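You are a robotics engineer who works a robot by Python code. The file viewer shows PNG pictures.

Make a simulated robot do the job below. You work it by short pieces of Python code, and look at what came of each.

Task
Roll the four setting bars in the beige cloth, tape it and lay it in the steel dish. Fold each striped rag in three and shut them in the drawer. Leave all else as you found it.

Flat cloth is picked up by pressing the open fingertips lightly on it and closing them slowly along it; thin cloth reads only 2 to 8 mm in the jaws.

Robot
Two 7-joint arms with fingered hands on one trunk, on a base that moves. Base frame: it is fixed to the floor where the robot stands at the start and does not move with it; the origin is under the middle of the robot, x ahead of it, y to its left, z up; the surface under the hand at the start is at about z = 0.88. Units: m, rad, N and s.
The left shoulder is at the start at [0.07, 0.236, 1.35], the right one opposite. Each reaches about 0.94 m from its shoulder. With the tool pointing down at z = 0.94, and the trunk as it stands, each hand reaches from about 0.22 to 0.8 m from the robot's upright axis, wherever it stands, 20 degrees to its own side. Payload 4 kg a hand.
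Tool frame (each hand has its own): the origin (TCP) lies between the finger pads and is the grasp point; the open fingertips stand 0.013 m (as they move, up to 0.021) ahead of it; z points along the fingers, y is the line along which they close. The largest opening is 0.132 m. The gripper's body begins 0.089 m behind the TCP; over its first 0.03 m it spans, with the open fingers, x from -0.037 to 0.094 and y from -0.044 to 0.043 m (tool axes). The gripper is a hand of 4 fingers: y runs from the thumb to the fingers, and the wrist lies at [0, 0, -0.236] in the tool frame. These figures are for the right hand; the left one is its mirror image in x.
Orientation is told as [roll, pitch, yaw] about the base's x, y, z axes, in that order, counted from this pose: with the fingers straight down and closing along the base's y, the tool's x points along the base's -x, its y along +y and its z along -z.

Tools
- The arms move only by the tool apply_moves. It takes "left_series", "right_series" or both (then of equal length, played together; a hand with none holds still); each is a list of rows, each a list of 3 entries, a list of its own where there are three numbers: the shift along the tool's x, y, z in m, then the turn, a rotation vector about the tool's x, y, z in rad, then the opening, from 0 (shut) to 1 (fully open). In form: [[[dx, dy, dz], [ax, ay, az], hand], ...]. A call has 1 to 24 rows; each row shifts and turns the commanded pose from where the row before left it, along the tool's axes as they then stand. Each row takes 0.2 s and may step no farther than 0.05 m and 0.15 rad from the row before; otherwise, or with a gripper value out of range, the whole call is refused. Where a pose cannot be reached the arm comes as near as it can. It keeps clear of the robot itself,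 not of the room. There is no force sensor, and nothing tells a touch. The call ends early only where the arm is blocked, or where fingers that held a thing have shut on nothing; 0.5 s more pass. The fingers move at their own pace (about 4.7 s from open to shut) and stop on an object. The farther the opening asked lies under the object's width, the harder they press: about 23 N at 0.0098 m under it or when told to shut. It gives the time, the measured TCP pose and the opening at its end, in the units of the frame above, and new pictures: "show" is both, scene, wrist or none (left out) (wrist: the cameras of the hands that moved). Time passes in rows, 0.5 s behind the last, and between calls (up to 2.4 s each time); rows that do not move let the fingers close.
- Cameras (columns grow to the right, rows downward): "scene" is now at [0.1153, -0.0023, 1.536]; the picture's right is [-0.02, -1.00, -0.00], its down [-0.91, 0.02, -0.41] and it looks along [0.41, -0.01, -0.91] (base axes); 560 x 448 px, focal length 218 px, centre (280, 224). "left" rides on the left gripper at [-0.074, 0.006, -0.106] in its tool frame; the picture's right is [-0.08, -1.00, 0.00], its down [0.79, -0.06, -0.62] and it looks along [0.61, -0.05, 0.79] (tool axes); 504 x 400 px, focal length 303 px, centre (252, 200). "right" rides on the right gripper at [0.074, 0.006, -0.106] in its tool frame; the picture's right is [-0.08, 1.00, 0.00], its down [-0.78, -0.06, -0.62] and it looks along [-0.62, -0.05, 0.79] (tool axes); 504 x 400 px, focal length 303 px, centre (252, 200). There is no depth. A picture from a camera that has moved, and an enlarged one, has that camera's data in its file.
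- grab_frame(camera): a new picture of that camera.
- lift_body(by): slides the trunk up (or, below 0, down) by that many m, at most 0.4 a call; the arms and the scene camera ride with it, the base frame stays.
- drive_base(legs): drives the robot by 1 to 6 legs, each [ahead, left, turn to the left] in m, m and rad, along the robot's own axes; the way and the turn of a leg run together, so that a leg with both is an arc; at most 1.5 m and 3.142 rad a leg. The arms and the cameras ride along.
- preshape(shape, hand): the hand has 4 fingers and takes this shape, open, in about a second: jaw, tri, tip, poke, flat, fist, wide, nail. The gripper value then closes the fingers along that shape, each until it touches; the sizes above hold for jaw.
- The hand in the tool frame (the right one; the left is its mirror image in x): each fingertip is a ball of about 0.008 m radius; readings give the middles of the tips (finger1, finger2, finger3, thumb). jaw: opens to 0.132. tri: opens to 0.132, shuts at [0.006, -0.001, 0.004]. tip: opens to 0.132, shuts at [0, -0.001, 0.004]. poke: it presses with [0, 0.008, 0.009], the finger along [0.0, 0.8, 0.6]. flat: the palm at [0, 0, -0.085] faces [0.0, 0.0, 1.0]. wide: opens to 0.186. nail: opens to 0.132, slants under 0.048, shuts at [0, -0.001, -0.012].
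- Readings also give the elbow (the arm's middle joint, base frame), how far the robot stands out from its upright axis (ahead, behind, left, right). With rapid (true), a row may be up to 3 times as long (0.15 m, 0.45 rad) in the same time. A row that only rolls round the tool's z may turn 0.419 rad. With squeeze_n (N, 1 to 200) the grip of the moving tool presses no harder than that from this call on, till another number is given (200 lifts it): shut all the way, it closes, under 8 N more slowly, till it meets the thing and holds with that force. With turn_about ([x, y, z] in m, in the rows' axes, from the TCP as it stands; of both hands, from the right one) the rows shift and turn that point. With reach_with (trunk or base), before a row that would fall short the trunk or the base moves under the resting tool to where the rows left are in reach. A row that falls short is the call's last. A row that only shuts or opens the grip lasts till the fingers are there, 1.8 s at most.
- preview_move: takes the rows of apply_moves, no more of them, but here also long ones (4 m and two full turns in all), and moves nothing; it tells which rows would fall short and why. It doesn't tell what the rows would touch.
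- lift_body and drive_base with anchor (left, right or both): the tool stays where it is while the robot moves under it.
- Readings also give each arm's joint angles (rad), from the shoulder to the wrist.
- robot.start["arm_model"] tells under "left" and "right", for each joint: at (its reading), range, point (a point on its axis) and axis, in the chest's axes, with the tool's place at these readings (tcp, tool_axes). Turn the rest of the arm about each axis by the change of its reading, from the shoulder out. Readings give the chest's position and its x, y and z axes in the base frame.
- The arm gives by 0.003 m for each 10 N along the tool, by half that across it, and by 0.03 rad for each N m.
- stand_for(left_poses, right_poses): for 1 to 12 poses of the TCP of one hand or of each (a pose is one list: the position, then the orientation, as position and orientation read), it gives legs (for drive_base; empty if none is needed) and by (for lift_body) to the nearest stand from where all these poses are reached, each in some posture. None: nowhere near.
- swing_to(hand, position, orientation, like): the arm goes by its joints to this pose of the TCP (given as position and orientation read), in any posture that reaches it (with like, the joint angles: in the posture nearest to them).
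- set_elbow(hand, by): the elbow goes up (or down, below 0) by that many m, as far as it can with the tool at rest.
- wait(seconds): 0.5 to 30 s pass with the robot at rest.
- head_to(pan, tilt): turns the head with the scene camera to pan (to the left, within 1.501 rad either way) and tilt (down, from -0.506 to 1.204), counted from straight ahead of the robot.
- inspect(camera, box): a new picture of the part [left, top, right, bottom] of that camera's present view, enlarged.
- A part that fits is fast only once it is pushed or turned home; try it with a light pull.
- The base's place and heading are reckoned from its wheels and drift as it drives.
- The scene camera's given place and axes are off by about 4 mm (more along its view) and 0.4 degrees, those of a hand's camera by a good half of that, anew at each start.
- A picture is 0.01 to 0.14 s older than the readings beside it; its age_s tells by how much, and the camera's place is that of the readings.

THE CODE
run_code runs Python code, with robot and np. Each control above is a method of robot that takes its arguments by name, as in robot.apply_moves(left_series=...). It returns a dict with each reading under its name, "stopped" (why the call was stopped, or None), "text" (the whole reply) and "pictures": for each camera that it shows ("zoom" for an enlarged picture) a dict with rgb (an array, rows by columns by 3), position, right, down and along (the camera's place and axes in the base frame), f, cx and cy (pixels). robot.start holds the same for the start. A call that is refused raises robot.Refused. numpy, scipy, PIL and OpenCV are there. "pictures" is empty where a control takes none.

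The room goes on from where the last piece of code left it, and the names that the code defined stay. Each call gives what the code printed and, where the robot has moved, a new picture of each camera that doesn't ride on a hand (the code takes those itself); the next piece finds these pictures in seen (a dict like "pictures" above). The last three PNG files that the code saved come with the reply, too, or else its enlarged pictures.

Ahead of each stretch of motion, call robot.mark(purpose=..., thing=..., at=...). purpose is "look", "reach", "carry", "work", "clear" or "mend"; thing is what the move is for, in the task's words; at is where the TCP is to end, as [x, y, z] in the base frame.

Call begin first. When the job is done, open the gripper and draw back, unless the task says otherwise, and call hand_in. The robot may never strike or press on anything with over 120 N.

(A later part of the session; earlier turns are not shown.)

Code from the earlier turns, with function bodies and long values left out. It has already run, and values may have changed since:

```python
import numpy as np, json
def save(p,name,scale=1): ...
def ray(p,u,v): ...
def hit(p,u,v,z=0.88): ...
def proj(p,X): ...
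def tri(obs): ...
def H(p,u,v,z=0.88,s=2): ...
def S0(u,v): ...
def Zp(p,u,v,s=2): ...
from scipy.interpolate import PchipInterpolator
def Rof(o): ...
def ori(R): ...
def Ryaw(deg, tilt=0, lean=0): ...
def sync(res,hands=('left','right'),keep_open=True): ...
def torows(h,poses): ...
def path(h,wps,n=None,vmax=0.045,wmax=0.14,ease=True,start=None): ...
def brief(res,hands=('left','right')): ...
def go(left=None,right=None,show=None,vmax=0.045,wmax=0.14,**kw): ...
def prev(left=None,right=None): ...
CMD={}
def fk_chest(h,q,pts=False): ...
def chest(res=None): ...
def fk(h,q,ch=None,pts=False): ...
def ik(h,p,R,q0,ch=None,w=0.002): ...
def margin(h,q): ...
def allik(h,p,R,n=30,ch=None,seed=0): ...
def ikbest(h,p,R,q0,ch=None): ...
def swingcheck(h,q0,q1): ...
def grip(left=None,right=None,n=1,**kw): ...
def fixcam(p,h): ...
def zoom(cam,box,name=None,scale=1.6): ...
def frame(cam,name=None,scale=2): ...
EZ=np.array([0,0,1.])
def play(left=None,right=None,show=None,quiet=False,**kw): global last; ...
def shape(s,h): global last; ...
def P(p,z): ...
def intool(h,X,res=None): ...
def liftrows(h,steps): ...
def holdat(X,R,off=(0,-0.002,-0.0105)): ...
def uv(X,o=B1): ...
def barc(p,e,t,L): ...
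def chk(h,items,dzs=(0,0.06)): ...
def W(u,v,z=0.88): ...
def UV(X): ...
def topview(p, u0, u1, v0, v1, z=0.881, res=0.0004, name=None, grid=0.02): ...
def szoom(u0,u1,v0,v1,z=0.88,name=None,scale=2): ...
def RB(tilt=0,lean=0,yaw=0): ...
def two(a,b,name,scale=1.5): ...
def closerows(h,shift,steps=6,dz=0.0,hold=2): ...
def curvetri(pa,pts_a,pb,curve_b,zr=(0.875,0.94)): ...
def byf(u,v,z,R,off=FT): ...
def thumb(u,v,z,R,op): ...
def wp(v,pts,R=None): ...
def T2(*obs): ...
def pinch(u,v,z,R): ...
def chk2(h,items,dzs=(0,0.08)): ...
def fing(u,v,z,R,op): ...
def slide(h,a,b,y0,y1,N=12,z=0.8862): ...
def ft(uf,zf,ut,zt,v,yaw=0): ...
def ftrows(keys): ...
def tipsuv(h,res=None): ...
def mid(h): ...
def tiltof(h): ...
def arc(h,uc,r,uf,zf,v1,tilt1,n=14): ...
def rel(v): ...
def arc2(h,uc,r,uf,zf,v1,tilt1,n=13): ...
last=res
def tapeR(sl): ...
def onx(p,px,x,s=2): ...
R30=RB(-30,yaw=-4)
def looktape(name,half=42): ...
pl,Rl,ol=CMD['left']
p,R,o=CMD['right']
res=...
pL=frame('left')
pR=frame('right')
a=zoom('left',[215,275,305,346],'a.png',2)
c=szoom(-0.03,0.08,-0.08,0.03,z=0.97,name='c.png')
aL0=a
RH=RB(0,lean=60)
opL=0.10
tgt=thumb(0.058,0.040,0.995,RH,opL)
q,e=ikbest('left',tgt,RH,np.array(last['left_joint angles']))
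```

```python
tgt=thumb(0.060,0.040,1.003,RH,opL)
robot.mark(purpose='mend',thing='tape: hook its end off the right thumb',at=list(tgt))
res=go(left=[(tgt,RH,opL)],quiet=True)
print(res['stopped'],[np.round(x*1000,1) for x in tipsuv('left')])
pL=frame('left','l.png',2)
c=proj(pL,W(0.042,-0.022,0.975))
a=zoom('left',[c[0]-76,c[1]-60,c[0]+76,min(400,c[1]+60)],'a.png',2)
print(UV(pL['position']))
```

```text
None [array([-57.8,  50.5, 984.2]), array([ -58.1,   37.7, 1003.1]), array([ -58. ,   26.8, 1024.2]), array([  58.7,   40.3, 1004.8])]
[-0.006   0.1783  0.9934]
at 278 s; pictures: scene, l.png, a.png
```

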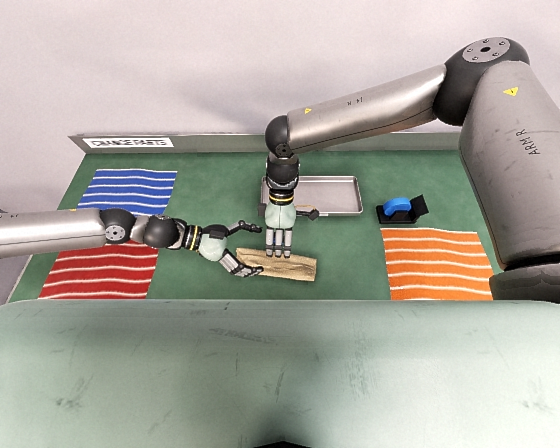

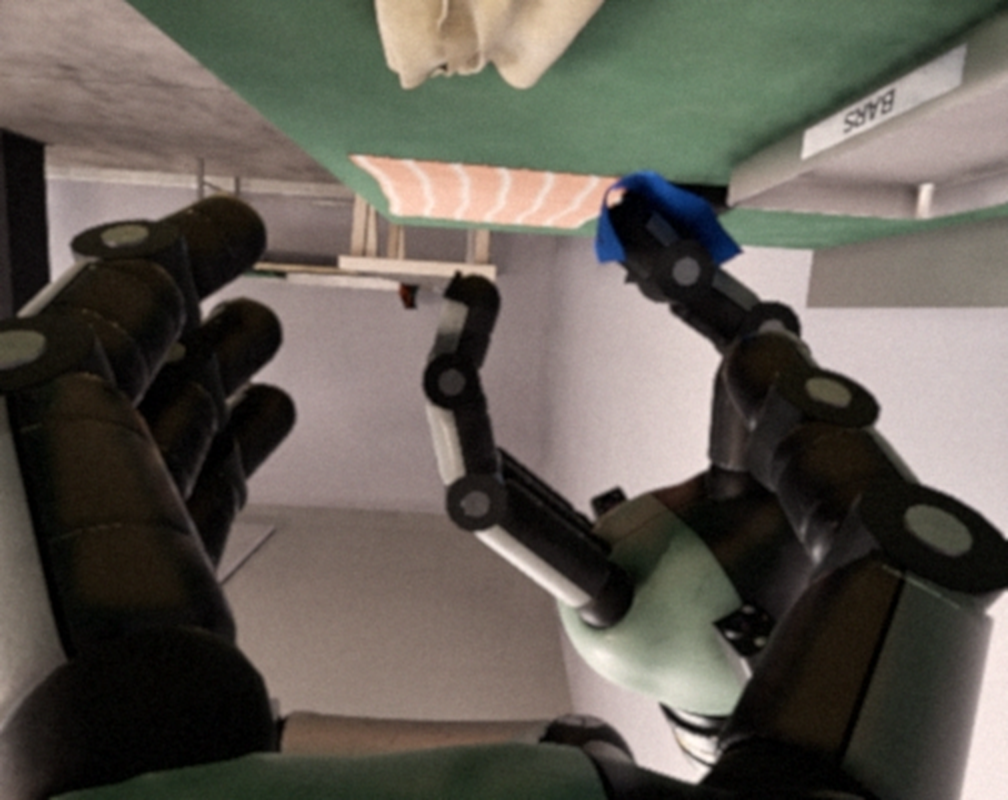

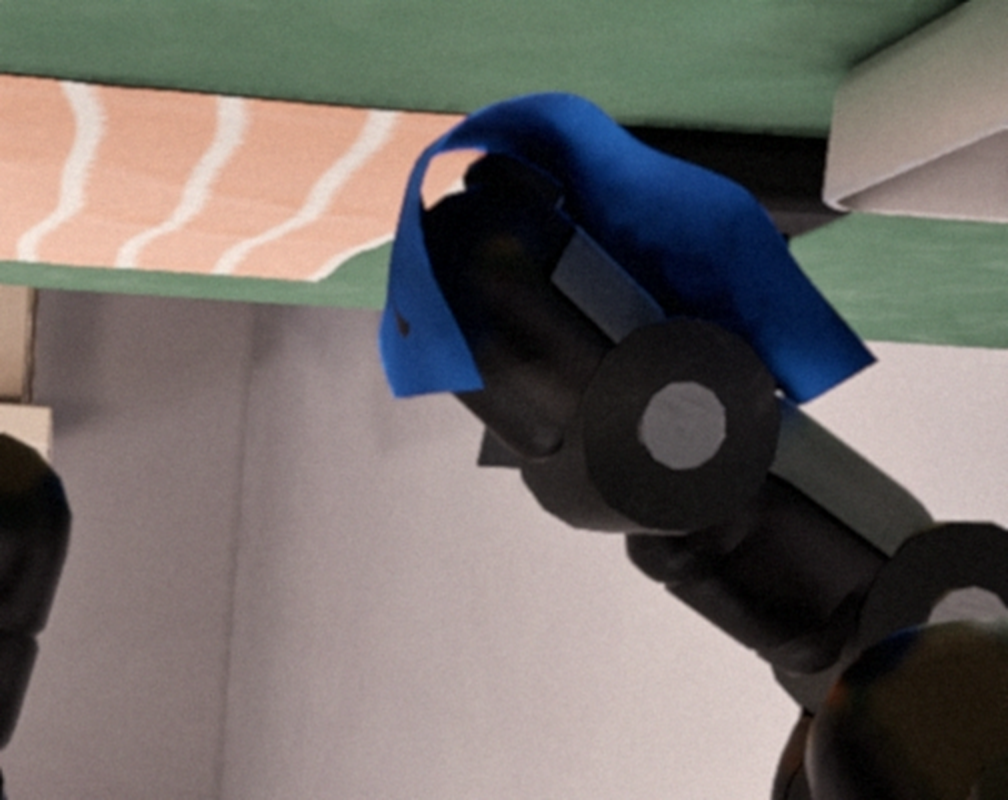

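```python
aL1=a
pairs={'end near corner':((748,352),(877,360)),'end far corner':((725,505),(800,403)),'kink':((590,210),(745,190)),'apex':((380,124),(555,94)),'short near corner':((308,415),(483,388)),'short far corner':((248,577),(396,398)),'hub face':((571,504),(683,425))}
TP={}
for k,(p0,p1) in pairs.items():
    X,e=tri([Zp(aL0,*p0),Zp(aL1,*p1)]);TP[k]=X;print(k,np.round(UV(X)*1000,1),e,np.round(intool('right',X)*1000,1))
print('right thumb',proj(aL1,W(*tipsuv('right')[3]))*2,proj(aL0,W(*tipsuv('right')[3]))*2)
print('left thumb',proj(pL,W(*tipsuv('left')[3]))*2)
```

```text
end near corner [ 72.4  -5.9 970.1] [0.0008 0.0008] [-22.1 -55.2 -10.2]
end far corner [ 72.7 -23.7 972.5] [0.0008 0.0008] [ -4.3 -55.5 -13.1]
kink [ 60.6 -10.3 955.1] [0.0013 0.0013] [-16.8 -52.7   8.5]
apex [ 42.8 -10.5 947.8] [0.0018 0.0018] [-15.4 -40.9  23.6]
short near corner [ 38.1 -10.3 974.6] [0.0011 0.0011] [-15.1 -23.5   2.7]
short far corner [ 34.6 -35.5 973.8] [0.001 0.001] [ 10.2 -22.6   4.2]
hub face [ 59.6 -18.8 975.9] [0.0009 0.0009] [ -8.3 -42.1  -9.4]
right thumb [492.8274 373.4695] [326.8278 504.3954]
left thumb [756.74   379.8677]
at 278 s; pictures: none, as the robot has not moved
```

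```python
opL=0.10
rows=[(thumb(u,v,z_,RH,opL),RH,opL/0.132) for u,v,z_ in ((0.061,0.030,0.998),(0.061,0.016,0.990),(0.061,0.004,0.983),(0.061,-0.004,0.979),(0.061,-0.007,0.978))]
res=play(left=rows,quiet=True)
print(res['stopped'],[np.round(x*1000,1) for x in tipsuv('left')])
pL=frame('left');pR=frame('right');two(pL,pR,'w.png')
c=proj(pL,W(0.052,-0.015,0.968))
a=zoom('left',[c[0]-88,c[1]-70,c[0]+88,min(400,c[1]+70)],'a.png',2)
c=szoom(-0.0,0.11,-0.07,0.04,z=0.975,name='c.png')
```

```text
None [array([-56.6,   4.7, 958.1]), array([-56.8,  -8.2, 977. ]), array([-56.6, -19.1, 998.1]), array([ 61.5,  -5.6, 978.9])]
at 280 s; pictures: scene, w.png, a.png, c.png
```

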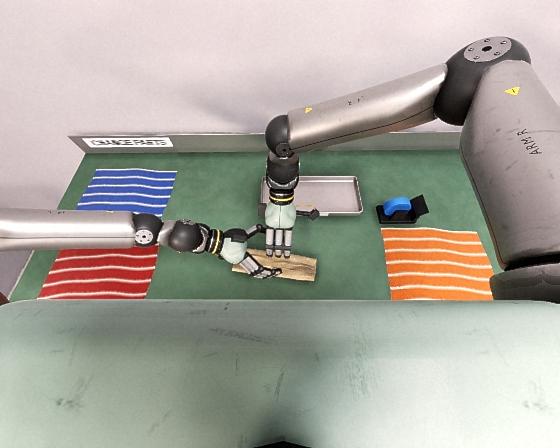

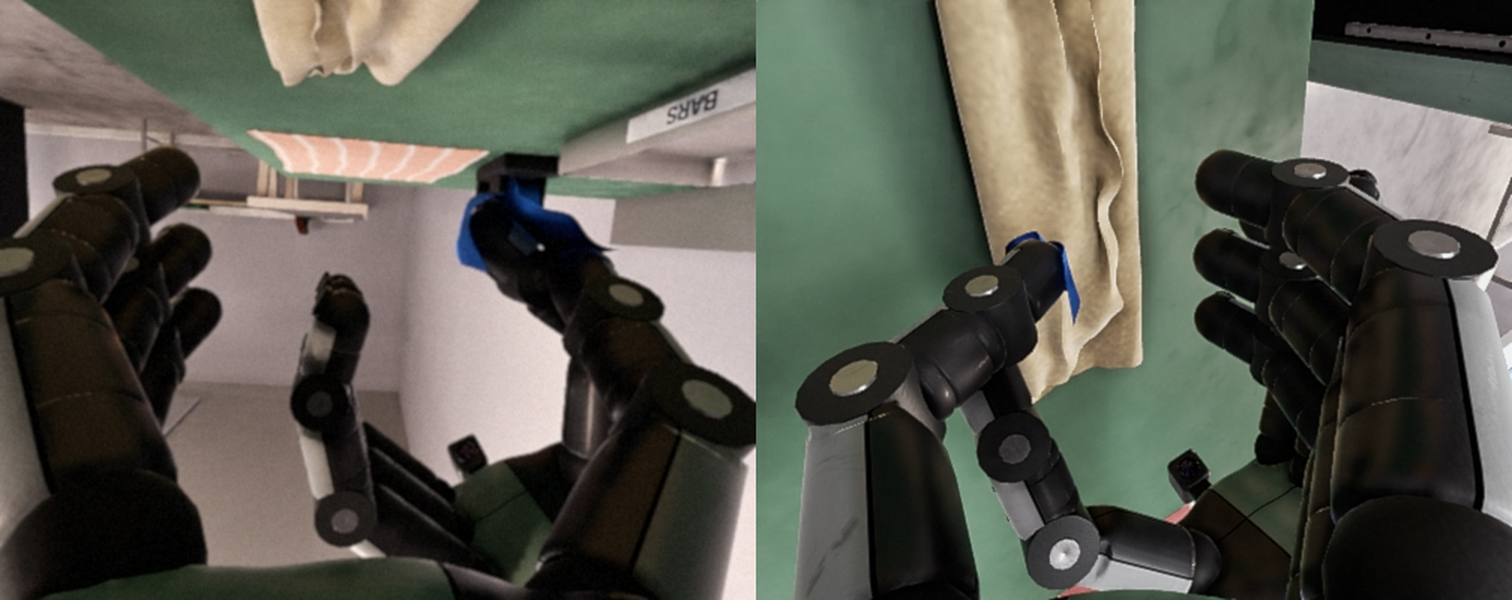

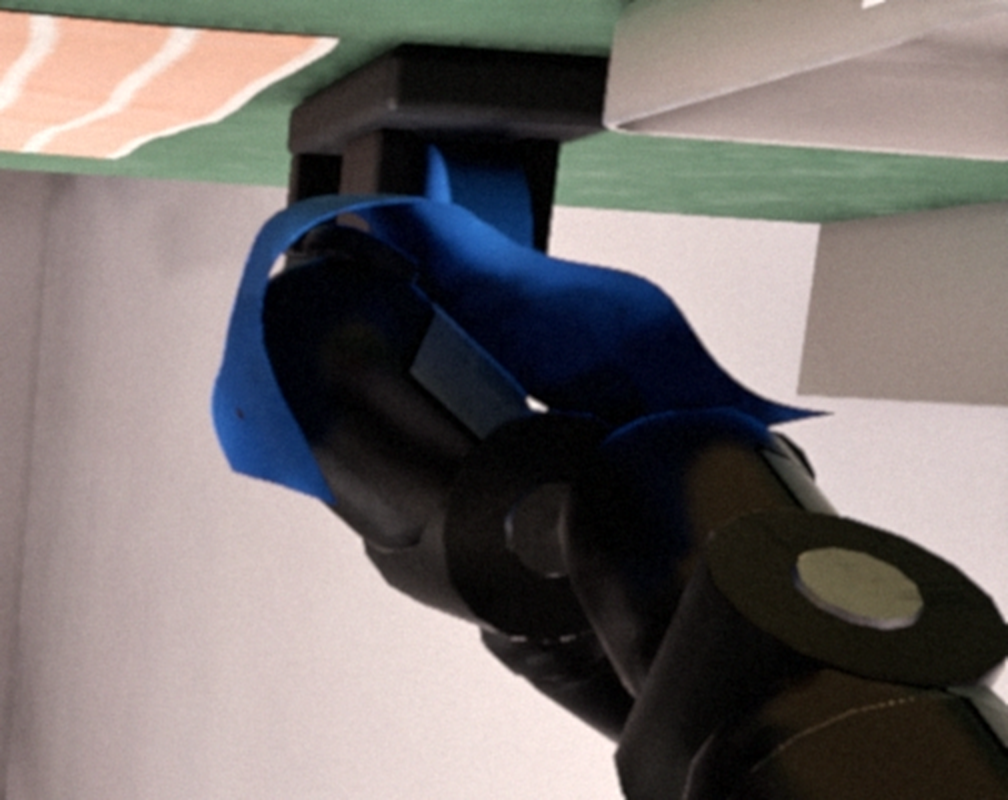

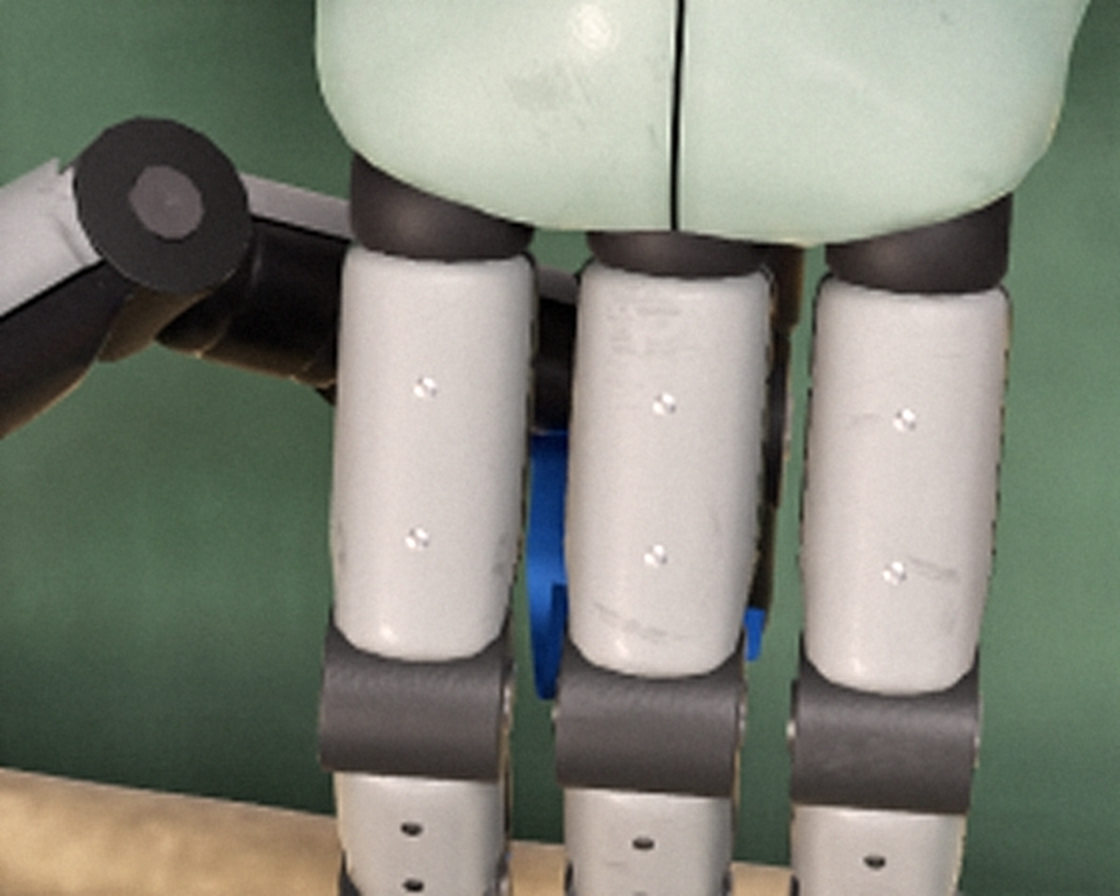

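```python
rows=[(thumb(u,v,z_,RH,opL),RH,opL/0.132) for u,v,z_ in ((0.061,-0.0095,0.977),(0.062,-0.010,0.974),(0.064,-0.010,0.970),(0.066,-0.010,0.966),(0.067,-0.0105,0.962))]
res=play(left=rows,quiet=True)
print(res['stopped'],[np.round(x*1000,1) for x in tipsuv('left')],last['right_fingertips'][3])
pL=frame('left');pR=frame('right');two(pL,pR,'w.png')
c=proj(pL,W(0.055,-0.015,0.960))
a=zoom('left',[c[0]-88,c[1]-70,c[0]+88,min(400,c[1]+70)],'a.png',2)
b=zoom('right',[90,120,250,280],'b.png',2)
```

```text
None [array([-50.3,   0.3, 942.7]), array([-50.5, -12.5, 961.6]), array([-50.4, -23.4, 982.8]), array([ 63.9, -11.4, 962.9])] [-0.0007, -0.0285, 0.0033]
at 281 s; pictures: scene, w.png, a.png, b.png
```

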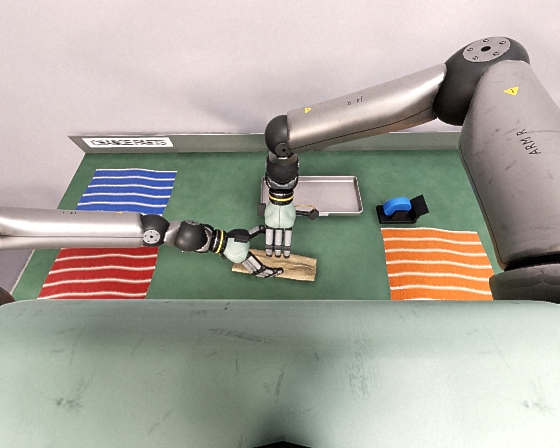

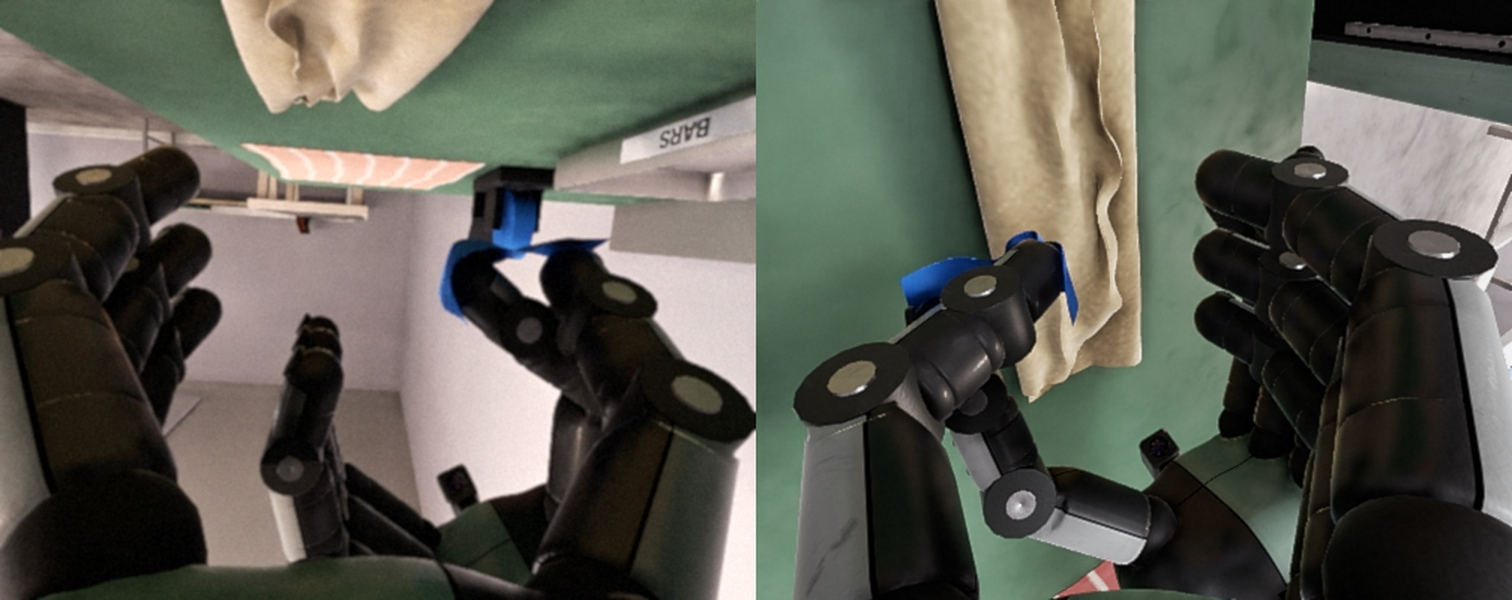

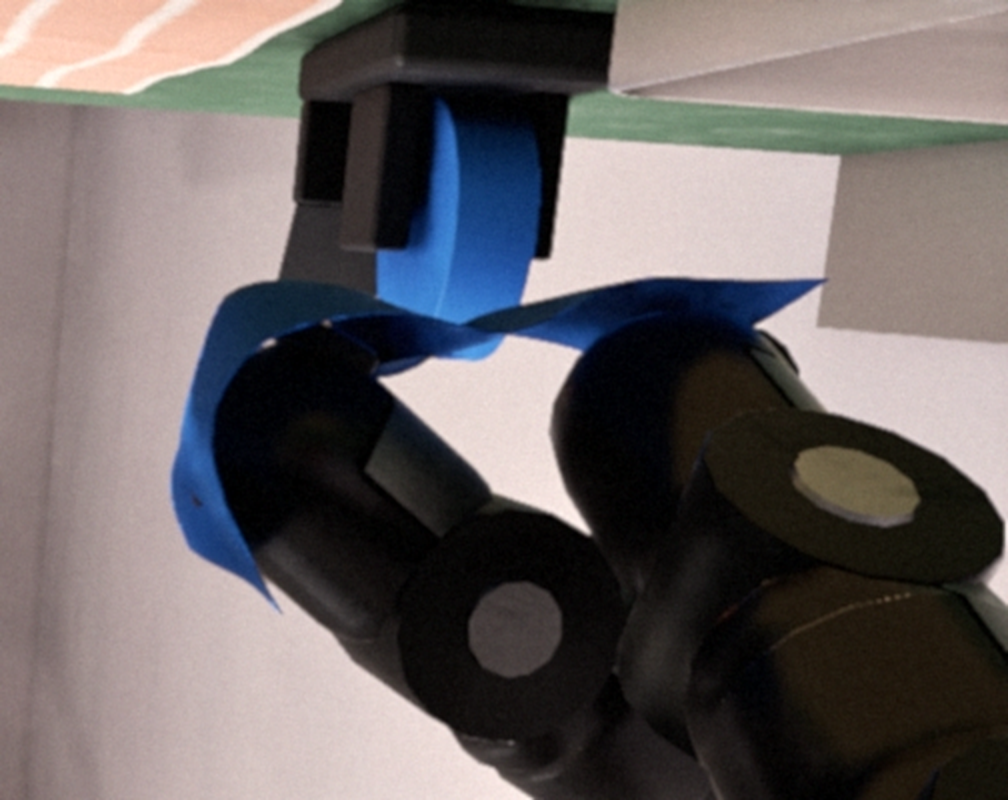

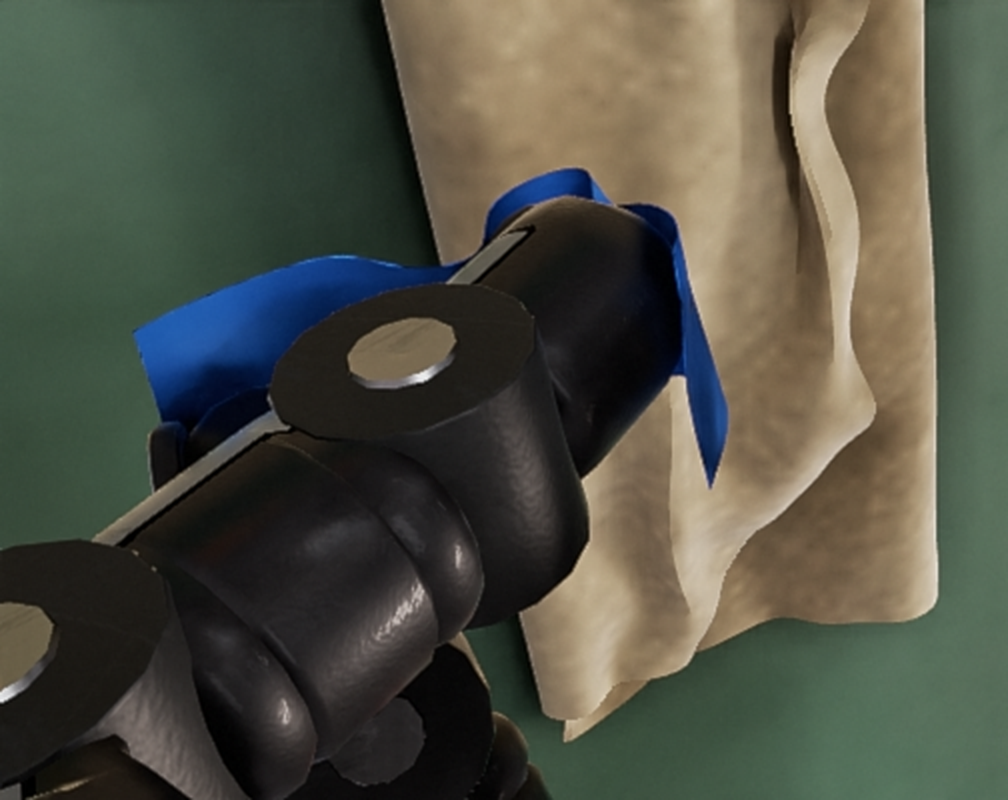

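```python
pr,Rr0,orr=CMD['right'];opR0=orr*0.132
cR=pr+Rr0@np.array([0,-(opR0/2+0.010),0.004]);print(UV(cR),opR0)
def Rthumb(c,tilt,op,yaw=-4):
    R=RB(tilt,yaw=yaw);return (c-R@np.array([0,-(op/2+0.010),0.004]),R,op/0.132)
K=np.array([(0,-30,opR0,0.100,0.067,0.962),(2,-24,0.031,0.107,0.0655,0.962),(5,-10,0.022,0.118,0.067,0.961),(9,12,0.020,0.131,0.071,0.960),(13,35,0.020,0.131,0.076,0.959)])
f=PchipInterpolator(K[:,0],K[:,1:]);L=[];Rr=[]
for i in range(1,14):
    t,oR,oL,u,z_=f(i);Rr.append(Rthumb(cR,t,oR));L.append((thumb(u,-0.0105,z_,RH,oL),RH,oL/0.132))
print(robot.preview_move(left_series=torows('left',L),right_series=torows('right',Rr))['text'])
```

```text
[ 0.0401 -0.0257  0.9715] 0.036
right hand would fall short: row 13 (row 13: joint 2, 5 at its end (1 is at the shoulder); short by 0.001 m and 0.052 rad; another posture of the arm reaches the last pose; with reach_with the robot looks for a place from which the rows are in reach)
left fingertips at the last pose, as now bent (base frame): [[0.25, 0.116, 0.939], [0.25, 0.105, 0.959], [0.252, 0.093, 0.979], [0.365, 0.124, 0.96]]
right fingertips at the last pose, as now bent (base frame): [[0.314, 0.08, 0.944], [0.312, 0.103, 0.944], [0.31, 0.126, 0.944], [0.355, 0.107, 0.976]]
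at 281 s; pictures: scene
```

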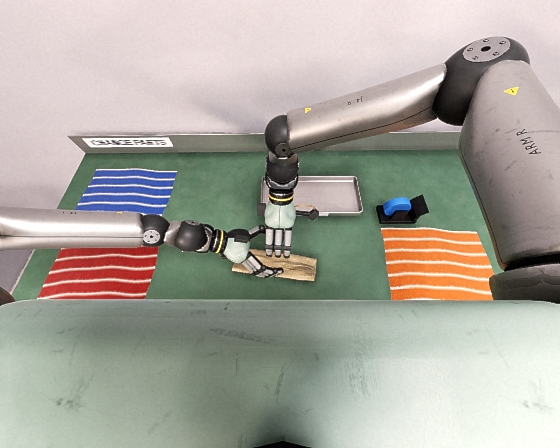

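```python
K=np.array([(0,-30,opR0,0.100,0.067,0.962),(2,-24,0.031,0.107,0.0655,0.962),(5,-10,0.022,0.118,0.067,0.961),(9,12,0.020,0.131,0.071,0.959),(12,27,0.020,0.131,0.0745,0.957)])
f=PchipInterpolator(K[:,0],K[:,1:]);L=[];Rr=[]
for i in range(1,13):
    t,oR,oL,u,z_=f(i);Rr.append(Rthumb(cR,t,oR));L.append((thumb(u,-0.0105,z_,RH,oL),RH,oL/0.132))
robot.mark(purpose='mend',thing='tape: unwrap it from the right thumb',at=list(Rr[-1][0]))
res=play(left=L,right=Rr,quiet=True)
print(res['stopped'],[np.round(x*1000,1) for x in tipsuv('left')],[np.round(x*1000,1) for x in tipsuv('right')])
pL=frame('left');pR=frame('right');two(pL,pR,'w.png')
c=proj(pL,W(0.055,-0.015,0.955))
a=zoom('left',[c[0]-88,c[1]-70,c[0]+88,min(400,c[1]+70)],'a.png',2)
b=zoom('right',[70,90,270,250],'b.png',2)
```

```text
None [array([-74.5,  -0.5, 936.4]), array([-76.1, -12. , 956.8]), array([-74.7, -24. , 976.1]), array([ 72.4, -10.2, 958.2])] [array([  5.3, -46.9, 951.9]), array([  6.5, -23.1, 952.9]), array([  8.1,  -0.8, 952.9]), array([ 40.5, -25.8, 970.7])]
at 284 s; pictures: scene, w.png, a.png, b.png
```

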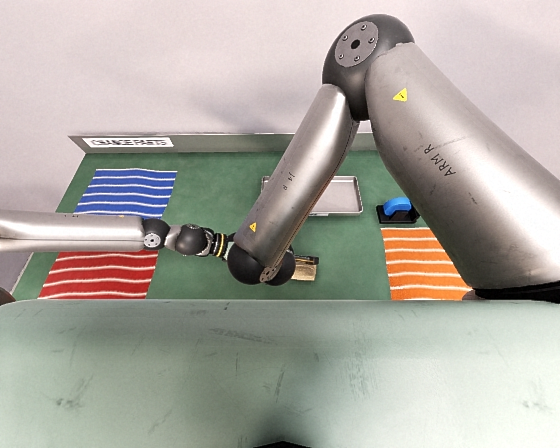

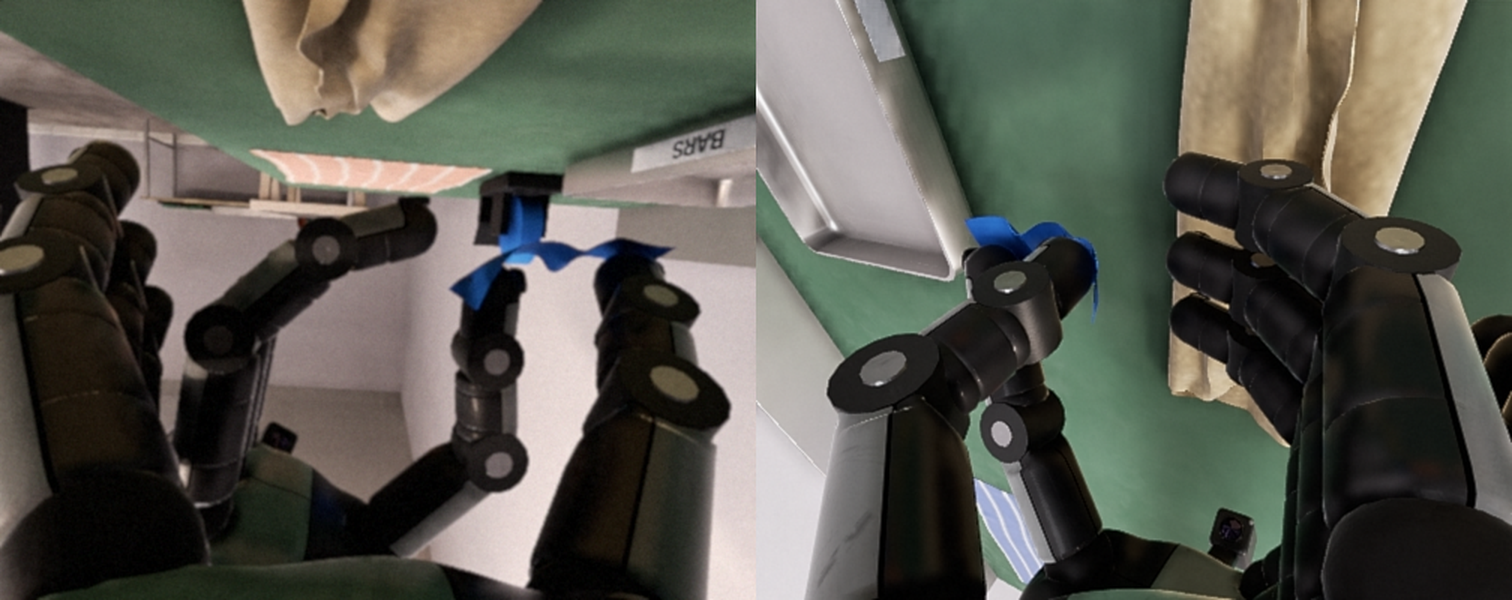

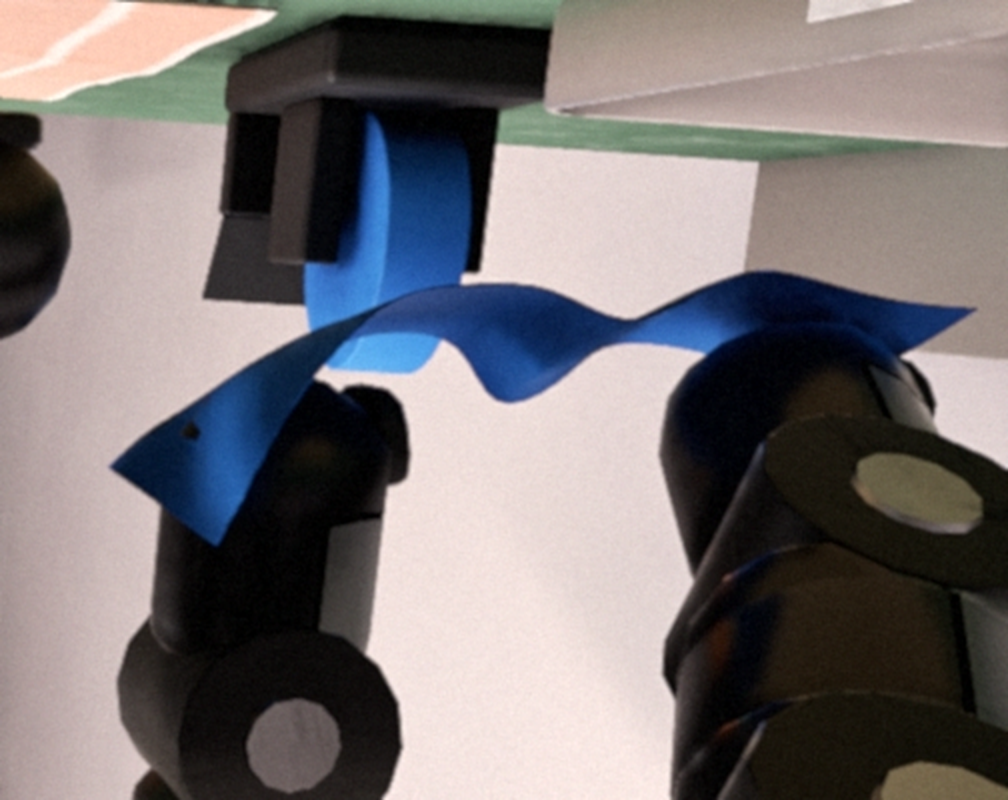

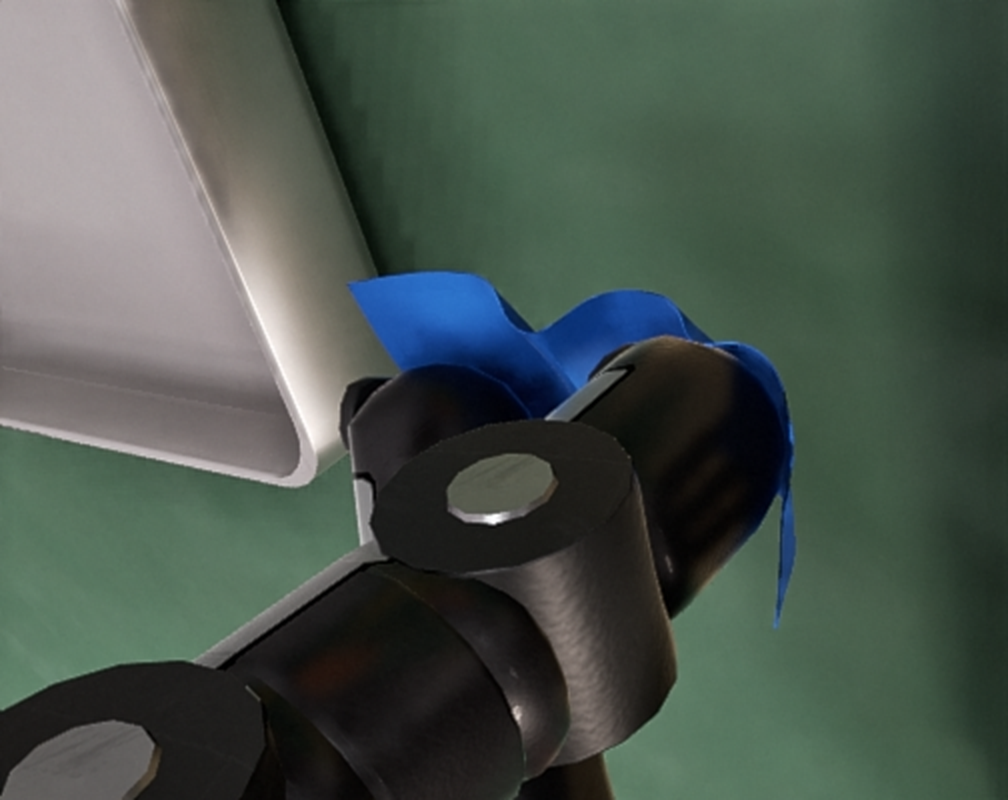

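```python
oL=0.131
L=[(thumb(u,v,z_,RH,oL),RH,oL/0.132) for u,v,z_ in ((0.076,-0.0100,0.959),(0.0775,-0.009,0.961),(0.079,-0.008,0.963),(0.0805,-0.007,0.964),(0.082,-0.006,0.965),(0.084,-0.005,0.966),(0.087,-0.003,0.967))]
res=play(left=L,quiet=True)
print(res['stopped'],[np.round(x*1000,1) for x in tipsuv('left')][3],[np.round(x*1000,1) for x in tipsuv('right')][3])
pL=frame('left');pR=frame('right')
c=proj(pL,W(0.060,-0.015,0.958))
a=zoom('left',[c[0]-100,c[1]-80,c[0]+100,min(400,c[1]+80)],'a.png',2)
b=zoom('right',[70,90,270,250],'b.png',2)
```

```text
None [ 83.1  -3.4 967.9] [ 42.3 -25.2 971.3]
at 286 s; pictures: scene, a.png, b.png
```

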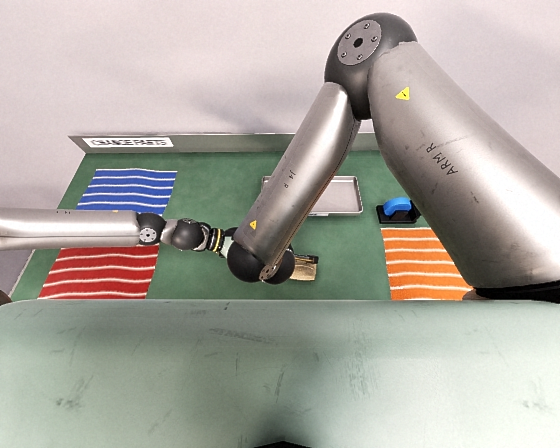

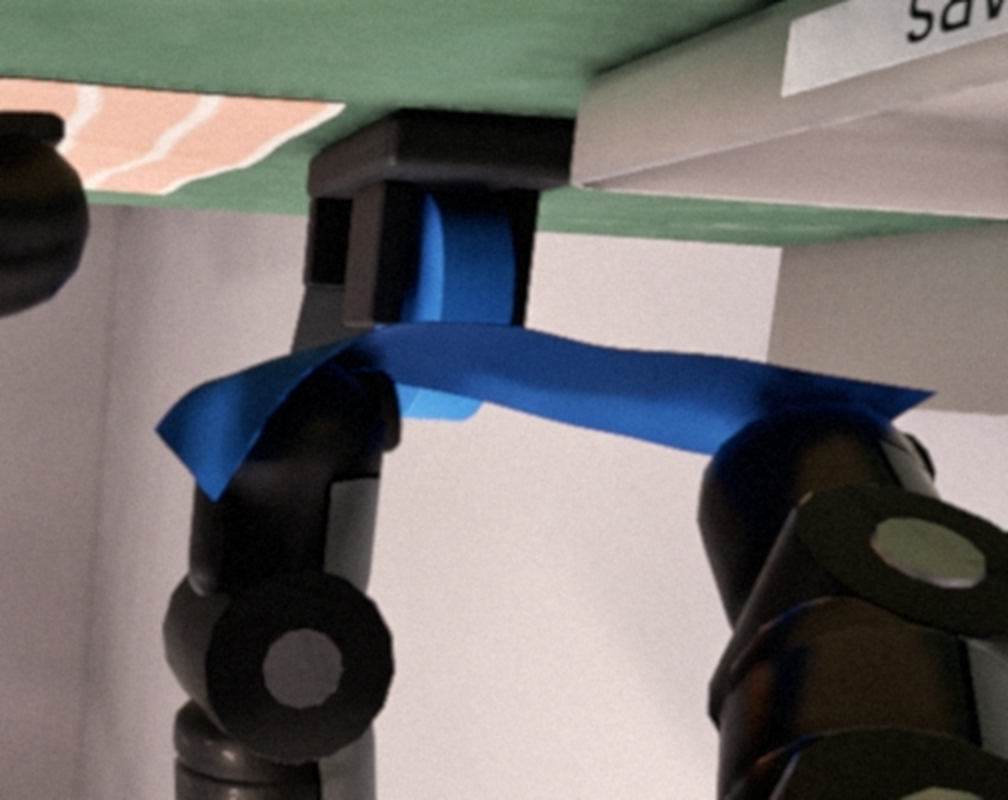

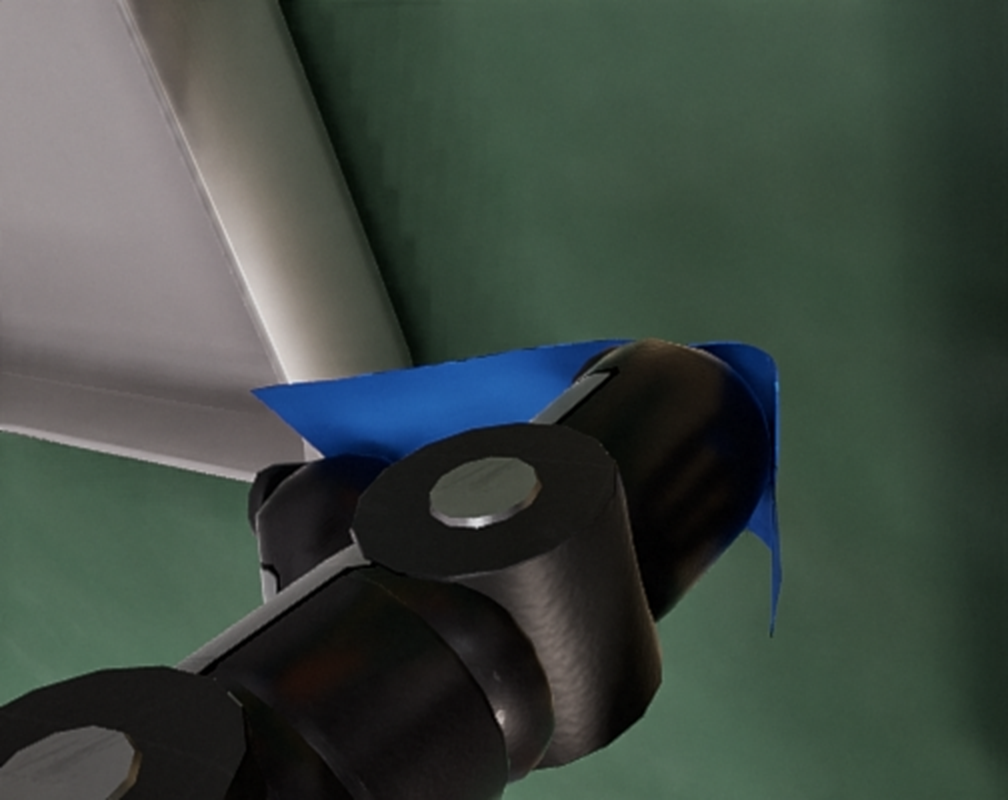

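```python
L=[(thumb(u,-0.003,z_,RH,oL),RH,oL/0.132) for u,z_ in ((0.089,0.9665),(0.091,0.966),(0.093,0.966),(0.095,0.966),(0.097,0.966))]
res=play(left=L,quiet=True)
print(res['stopped'],[np.round(x*1000,1) for x in tipsuv('left')][3],[np.round(x*1000,1) for x in tipsuv('right')][3])
pL=frame('left');pR=frame('right')
c=proj(pL,W(0.060,-0.015,0.958))
a=zoom('left',[c[0]-100,c[1]-80,c[0]+100,min(400,c[1]+80)],'a.png',2)
b=zoom('right',[70,90,270,250],'b.png',2)
```

```text
None [ 90.7  -4.8 966.3] [ 43.  -26.1 970.8]
at 287 s; pictures: scene, a.png, b.png
```

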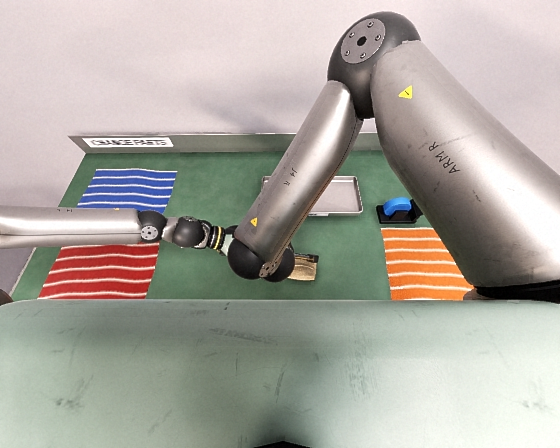

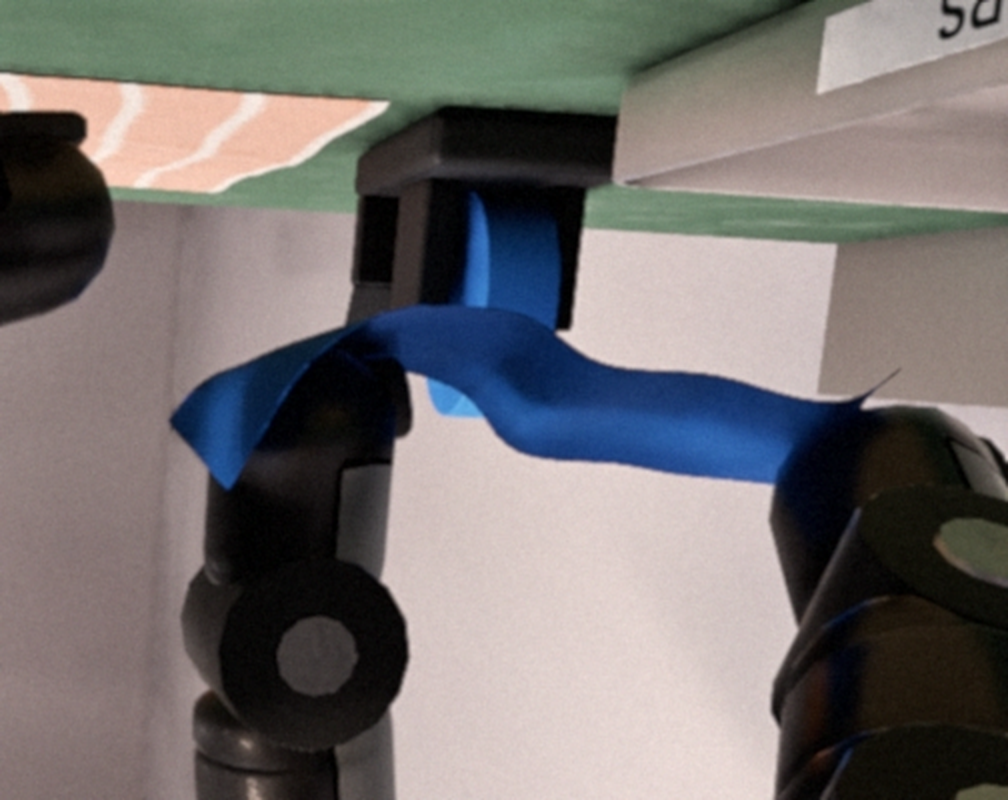

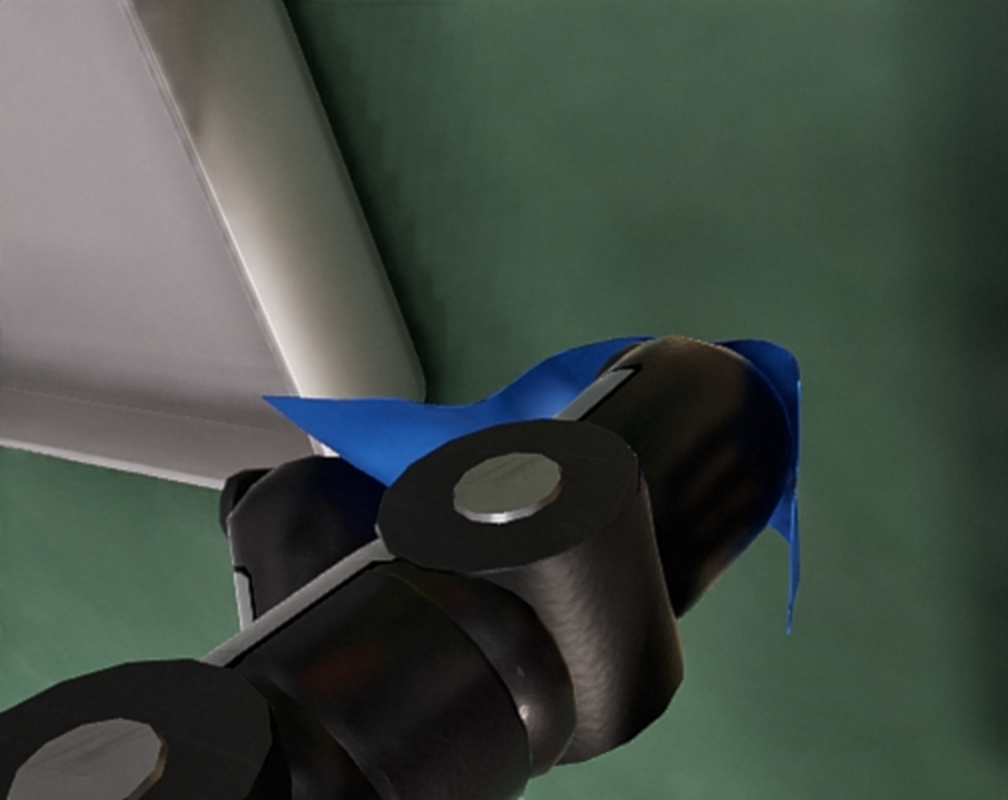

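```python
import inspect as _i
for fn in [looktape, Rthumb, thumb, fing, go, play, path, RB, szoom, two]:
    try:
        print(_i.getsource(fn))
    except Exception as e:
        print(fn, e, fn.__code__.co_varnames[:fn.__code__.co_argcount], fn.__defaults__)
looktape('tp_now')
print(brief(last))
```

```text
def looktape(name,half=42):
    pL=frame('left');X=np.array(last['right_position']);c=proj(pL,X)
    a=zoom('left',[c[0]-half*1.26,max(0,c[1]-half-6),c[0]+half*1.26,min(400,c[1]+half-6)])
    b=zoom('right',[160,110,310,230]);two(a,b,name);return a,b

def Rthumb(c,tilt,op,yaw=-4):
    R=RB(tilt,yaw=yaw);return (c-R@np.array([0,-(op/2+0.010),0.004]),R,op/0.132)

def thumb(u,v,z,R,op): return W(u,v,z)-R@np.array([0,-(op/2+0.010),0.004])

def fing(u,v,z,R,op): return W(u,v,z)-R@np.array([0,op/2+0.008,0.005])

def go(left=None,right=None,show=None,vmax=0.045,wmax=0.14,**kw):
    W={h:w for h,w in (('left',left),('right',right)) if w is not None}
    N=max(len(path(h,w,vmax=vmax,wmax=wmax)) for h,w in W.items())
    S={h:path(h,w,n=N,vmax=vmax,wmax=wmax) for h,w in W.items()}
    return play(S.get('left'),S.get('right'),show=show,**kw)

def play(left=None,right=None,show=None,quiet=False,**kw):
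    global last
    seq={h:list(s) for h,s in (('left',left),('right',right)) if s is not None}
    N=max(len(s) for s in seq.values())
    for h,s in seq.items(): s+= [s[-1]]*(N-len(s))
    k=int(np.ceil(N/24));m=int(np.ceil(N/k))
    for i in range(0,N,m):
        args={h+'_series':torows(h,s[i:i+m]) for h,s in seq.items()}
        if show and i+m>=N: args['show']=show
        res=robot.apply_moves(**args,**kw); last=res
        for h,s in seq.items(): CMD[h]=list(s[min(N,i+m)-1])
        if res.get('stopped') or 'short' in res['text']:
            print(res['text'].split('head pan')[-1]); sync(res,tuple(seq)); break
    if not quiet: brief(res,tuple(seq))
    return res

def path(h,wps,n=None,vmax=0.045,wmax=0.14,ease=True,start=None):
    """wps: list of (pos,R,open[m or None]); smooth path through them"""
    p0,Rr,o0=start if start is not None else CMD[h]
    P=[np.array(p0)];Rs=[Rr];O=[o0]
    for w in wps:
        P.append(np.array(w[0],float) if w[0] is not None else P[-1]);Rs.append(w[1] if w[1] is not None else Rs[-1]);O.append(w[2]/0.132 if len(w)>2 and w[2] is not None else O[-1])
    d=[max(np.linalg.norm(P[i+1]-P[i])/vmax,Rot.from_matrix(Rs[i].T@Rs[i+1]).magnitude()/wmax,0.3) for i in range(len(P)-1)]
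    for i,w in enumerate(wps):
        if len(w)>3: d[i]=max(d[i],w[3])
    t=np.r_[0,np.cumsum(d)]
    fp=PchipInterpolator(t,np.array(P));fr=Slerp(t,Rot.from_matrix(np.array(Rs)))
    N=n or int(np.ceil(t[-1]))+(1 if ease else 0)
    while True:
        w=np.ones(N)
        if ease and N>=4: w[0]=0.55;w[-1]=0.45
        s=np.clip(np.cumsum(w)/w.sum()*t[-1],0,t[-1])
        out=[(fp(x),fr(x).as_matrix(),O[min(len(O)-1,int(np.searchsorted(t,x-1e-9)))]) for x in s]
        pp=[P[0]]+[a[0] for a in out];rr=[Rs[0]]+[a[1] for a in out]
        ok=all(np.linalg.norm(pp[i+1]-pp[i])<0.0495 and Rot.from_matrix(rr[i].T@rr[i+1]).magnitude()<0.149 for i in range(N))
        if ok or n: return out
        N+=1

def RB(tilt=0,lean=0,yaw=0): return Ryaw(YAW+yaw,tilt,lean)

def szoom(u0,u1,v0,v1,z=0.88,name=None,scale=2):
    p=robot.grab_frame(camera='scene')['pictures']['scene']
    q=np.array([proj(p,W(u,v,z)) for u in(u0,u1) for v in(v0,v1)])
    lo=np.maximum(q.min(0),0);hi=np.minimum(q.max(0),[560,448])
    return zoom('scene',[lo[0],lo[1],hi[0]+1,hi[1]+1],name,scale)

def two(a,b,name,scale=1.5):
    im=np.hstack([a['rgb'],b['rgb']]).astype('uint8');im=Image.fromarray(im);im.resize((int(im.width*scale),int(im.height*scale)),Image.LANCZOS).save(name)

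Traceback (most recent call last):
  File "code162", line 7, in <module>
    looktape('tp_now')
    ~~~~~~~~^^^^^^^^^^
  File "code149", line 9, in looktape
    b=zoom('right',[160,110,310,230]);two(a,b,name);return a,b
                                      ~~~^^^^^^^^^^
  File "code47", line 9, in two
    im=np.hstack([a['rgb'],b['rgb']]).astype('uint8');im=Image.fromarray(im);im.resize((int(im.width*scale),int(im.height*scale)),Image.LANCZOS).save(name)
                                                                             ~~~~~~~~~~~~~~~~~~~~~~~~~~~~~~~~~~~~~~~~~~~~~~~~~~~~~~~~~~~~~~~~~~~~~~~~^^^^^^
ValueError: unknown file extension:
at 287 s; pictures: 622_zoom.png, 623_zoom.png
```

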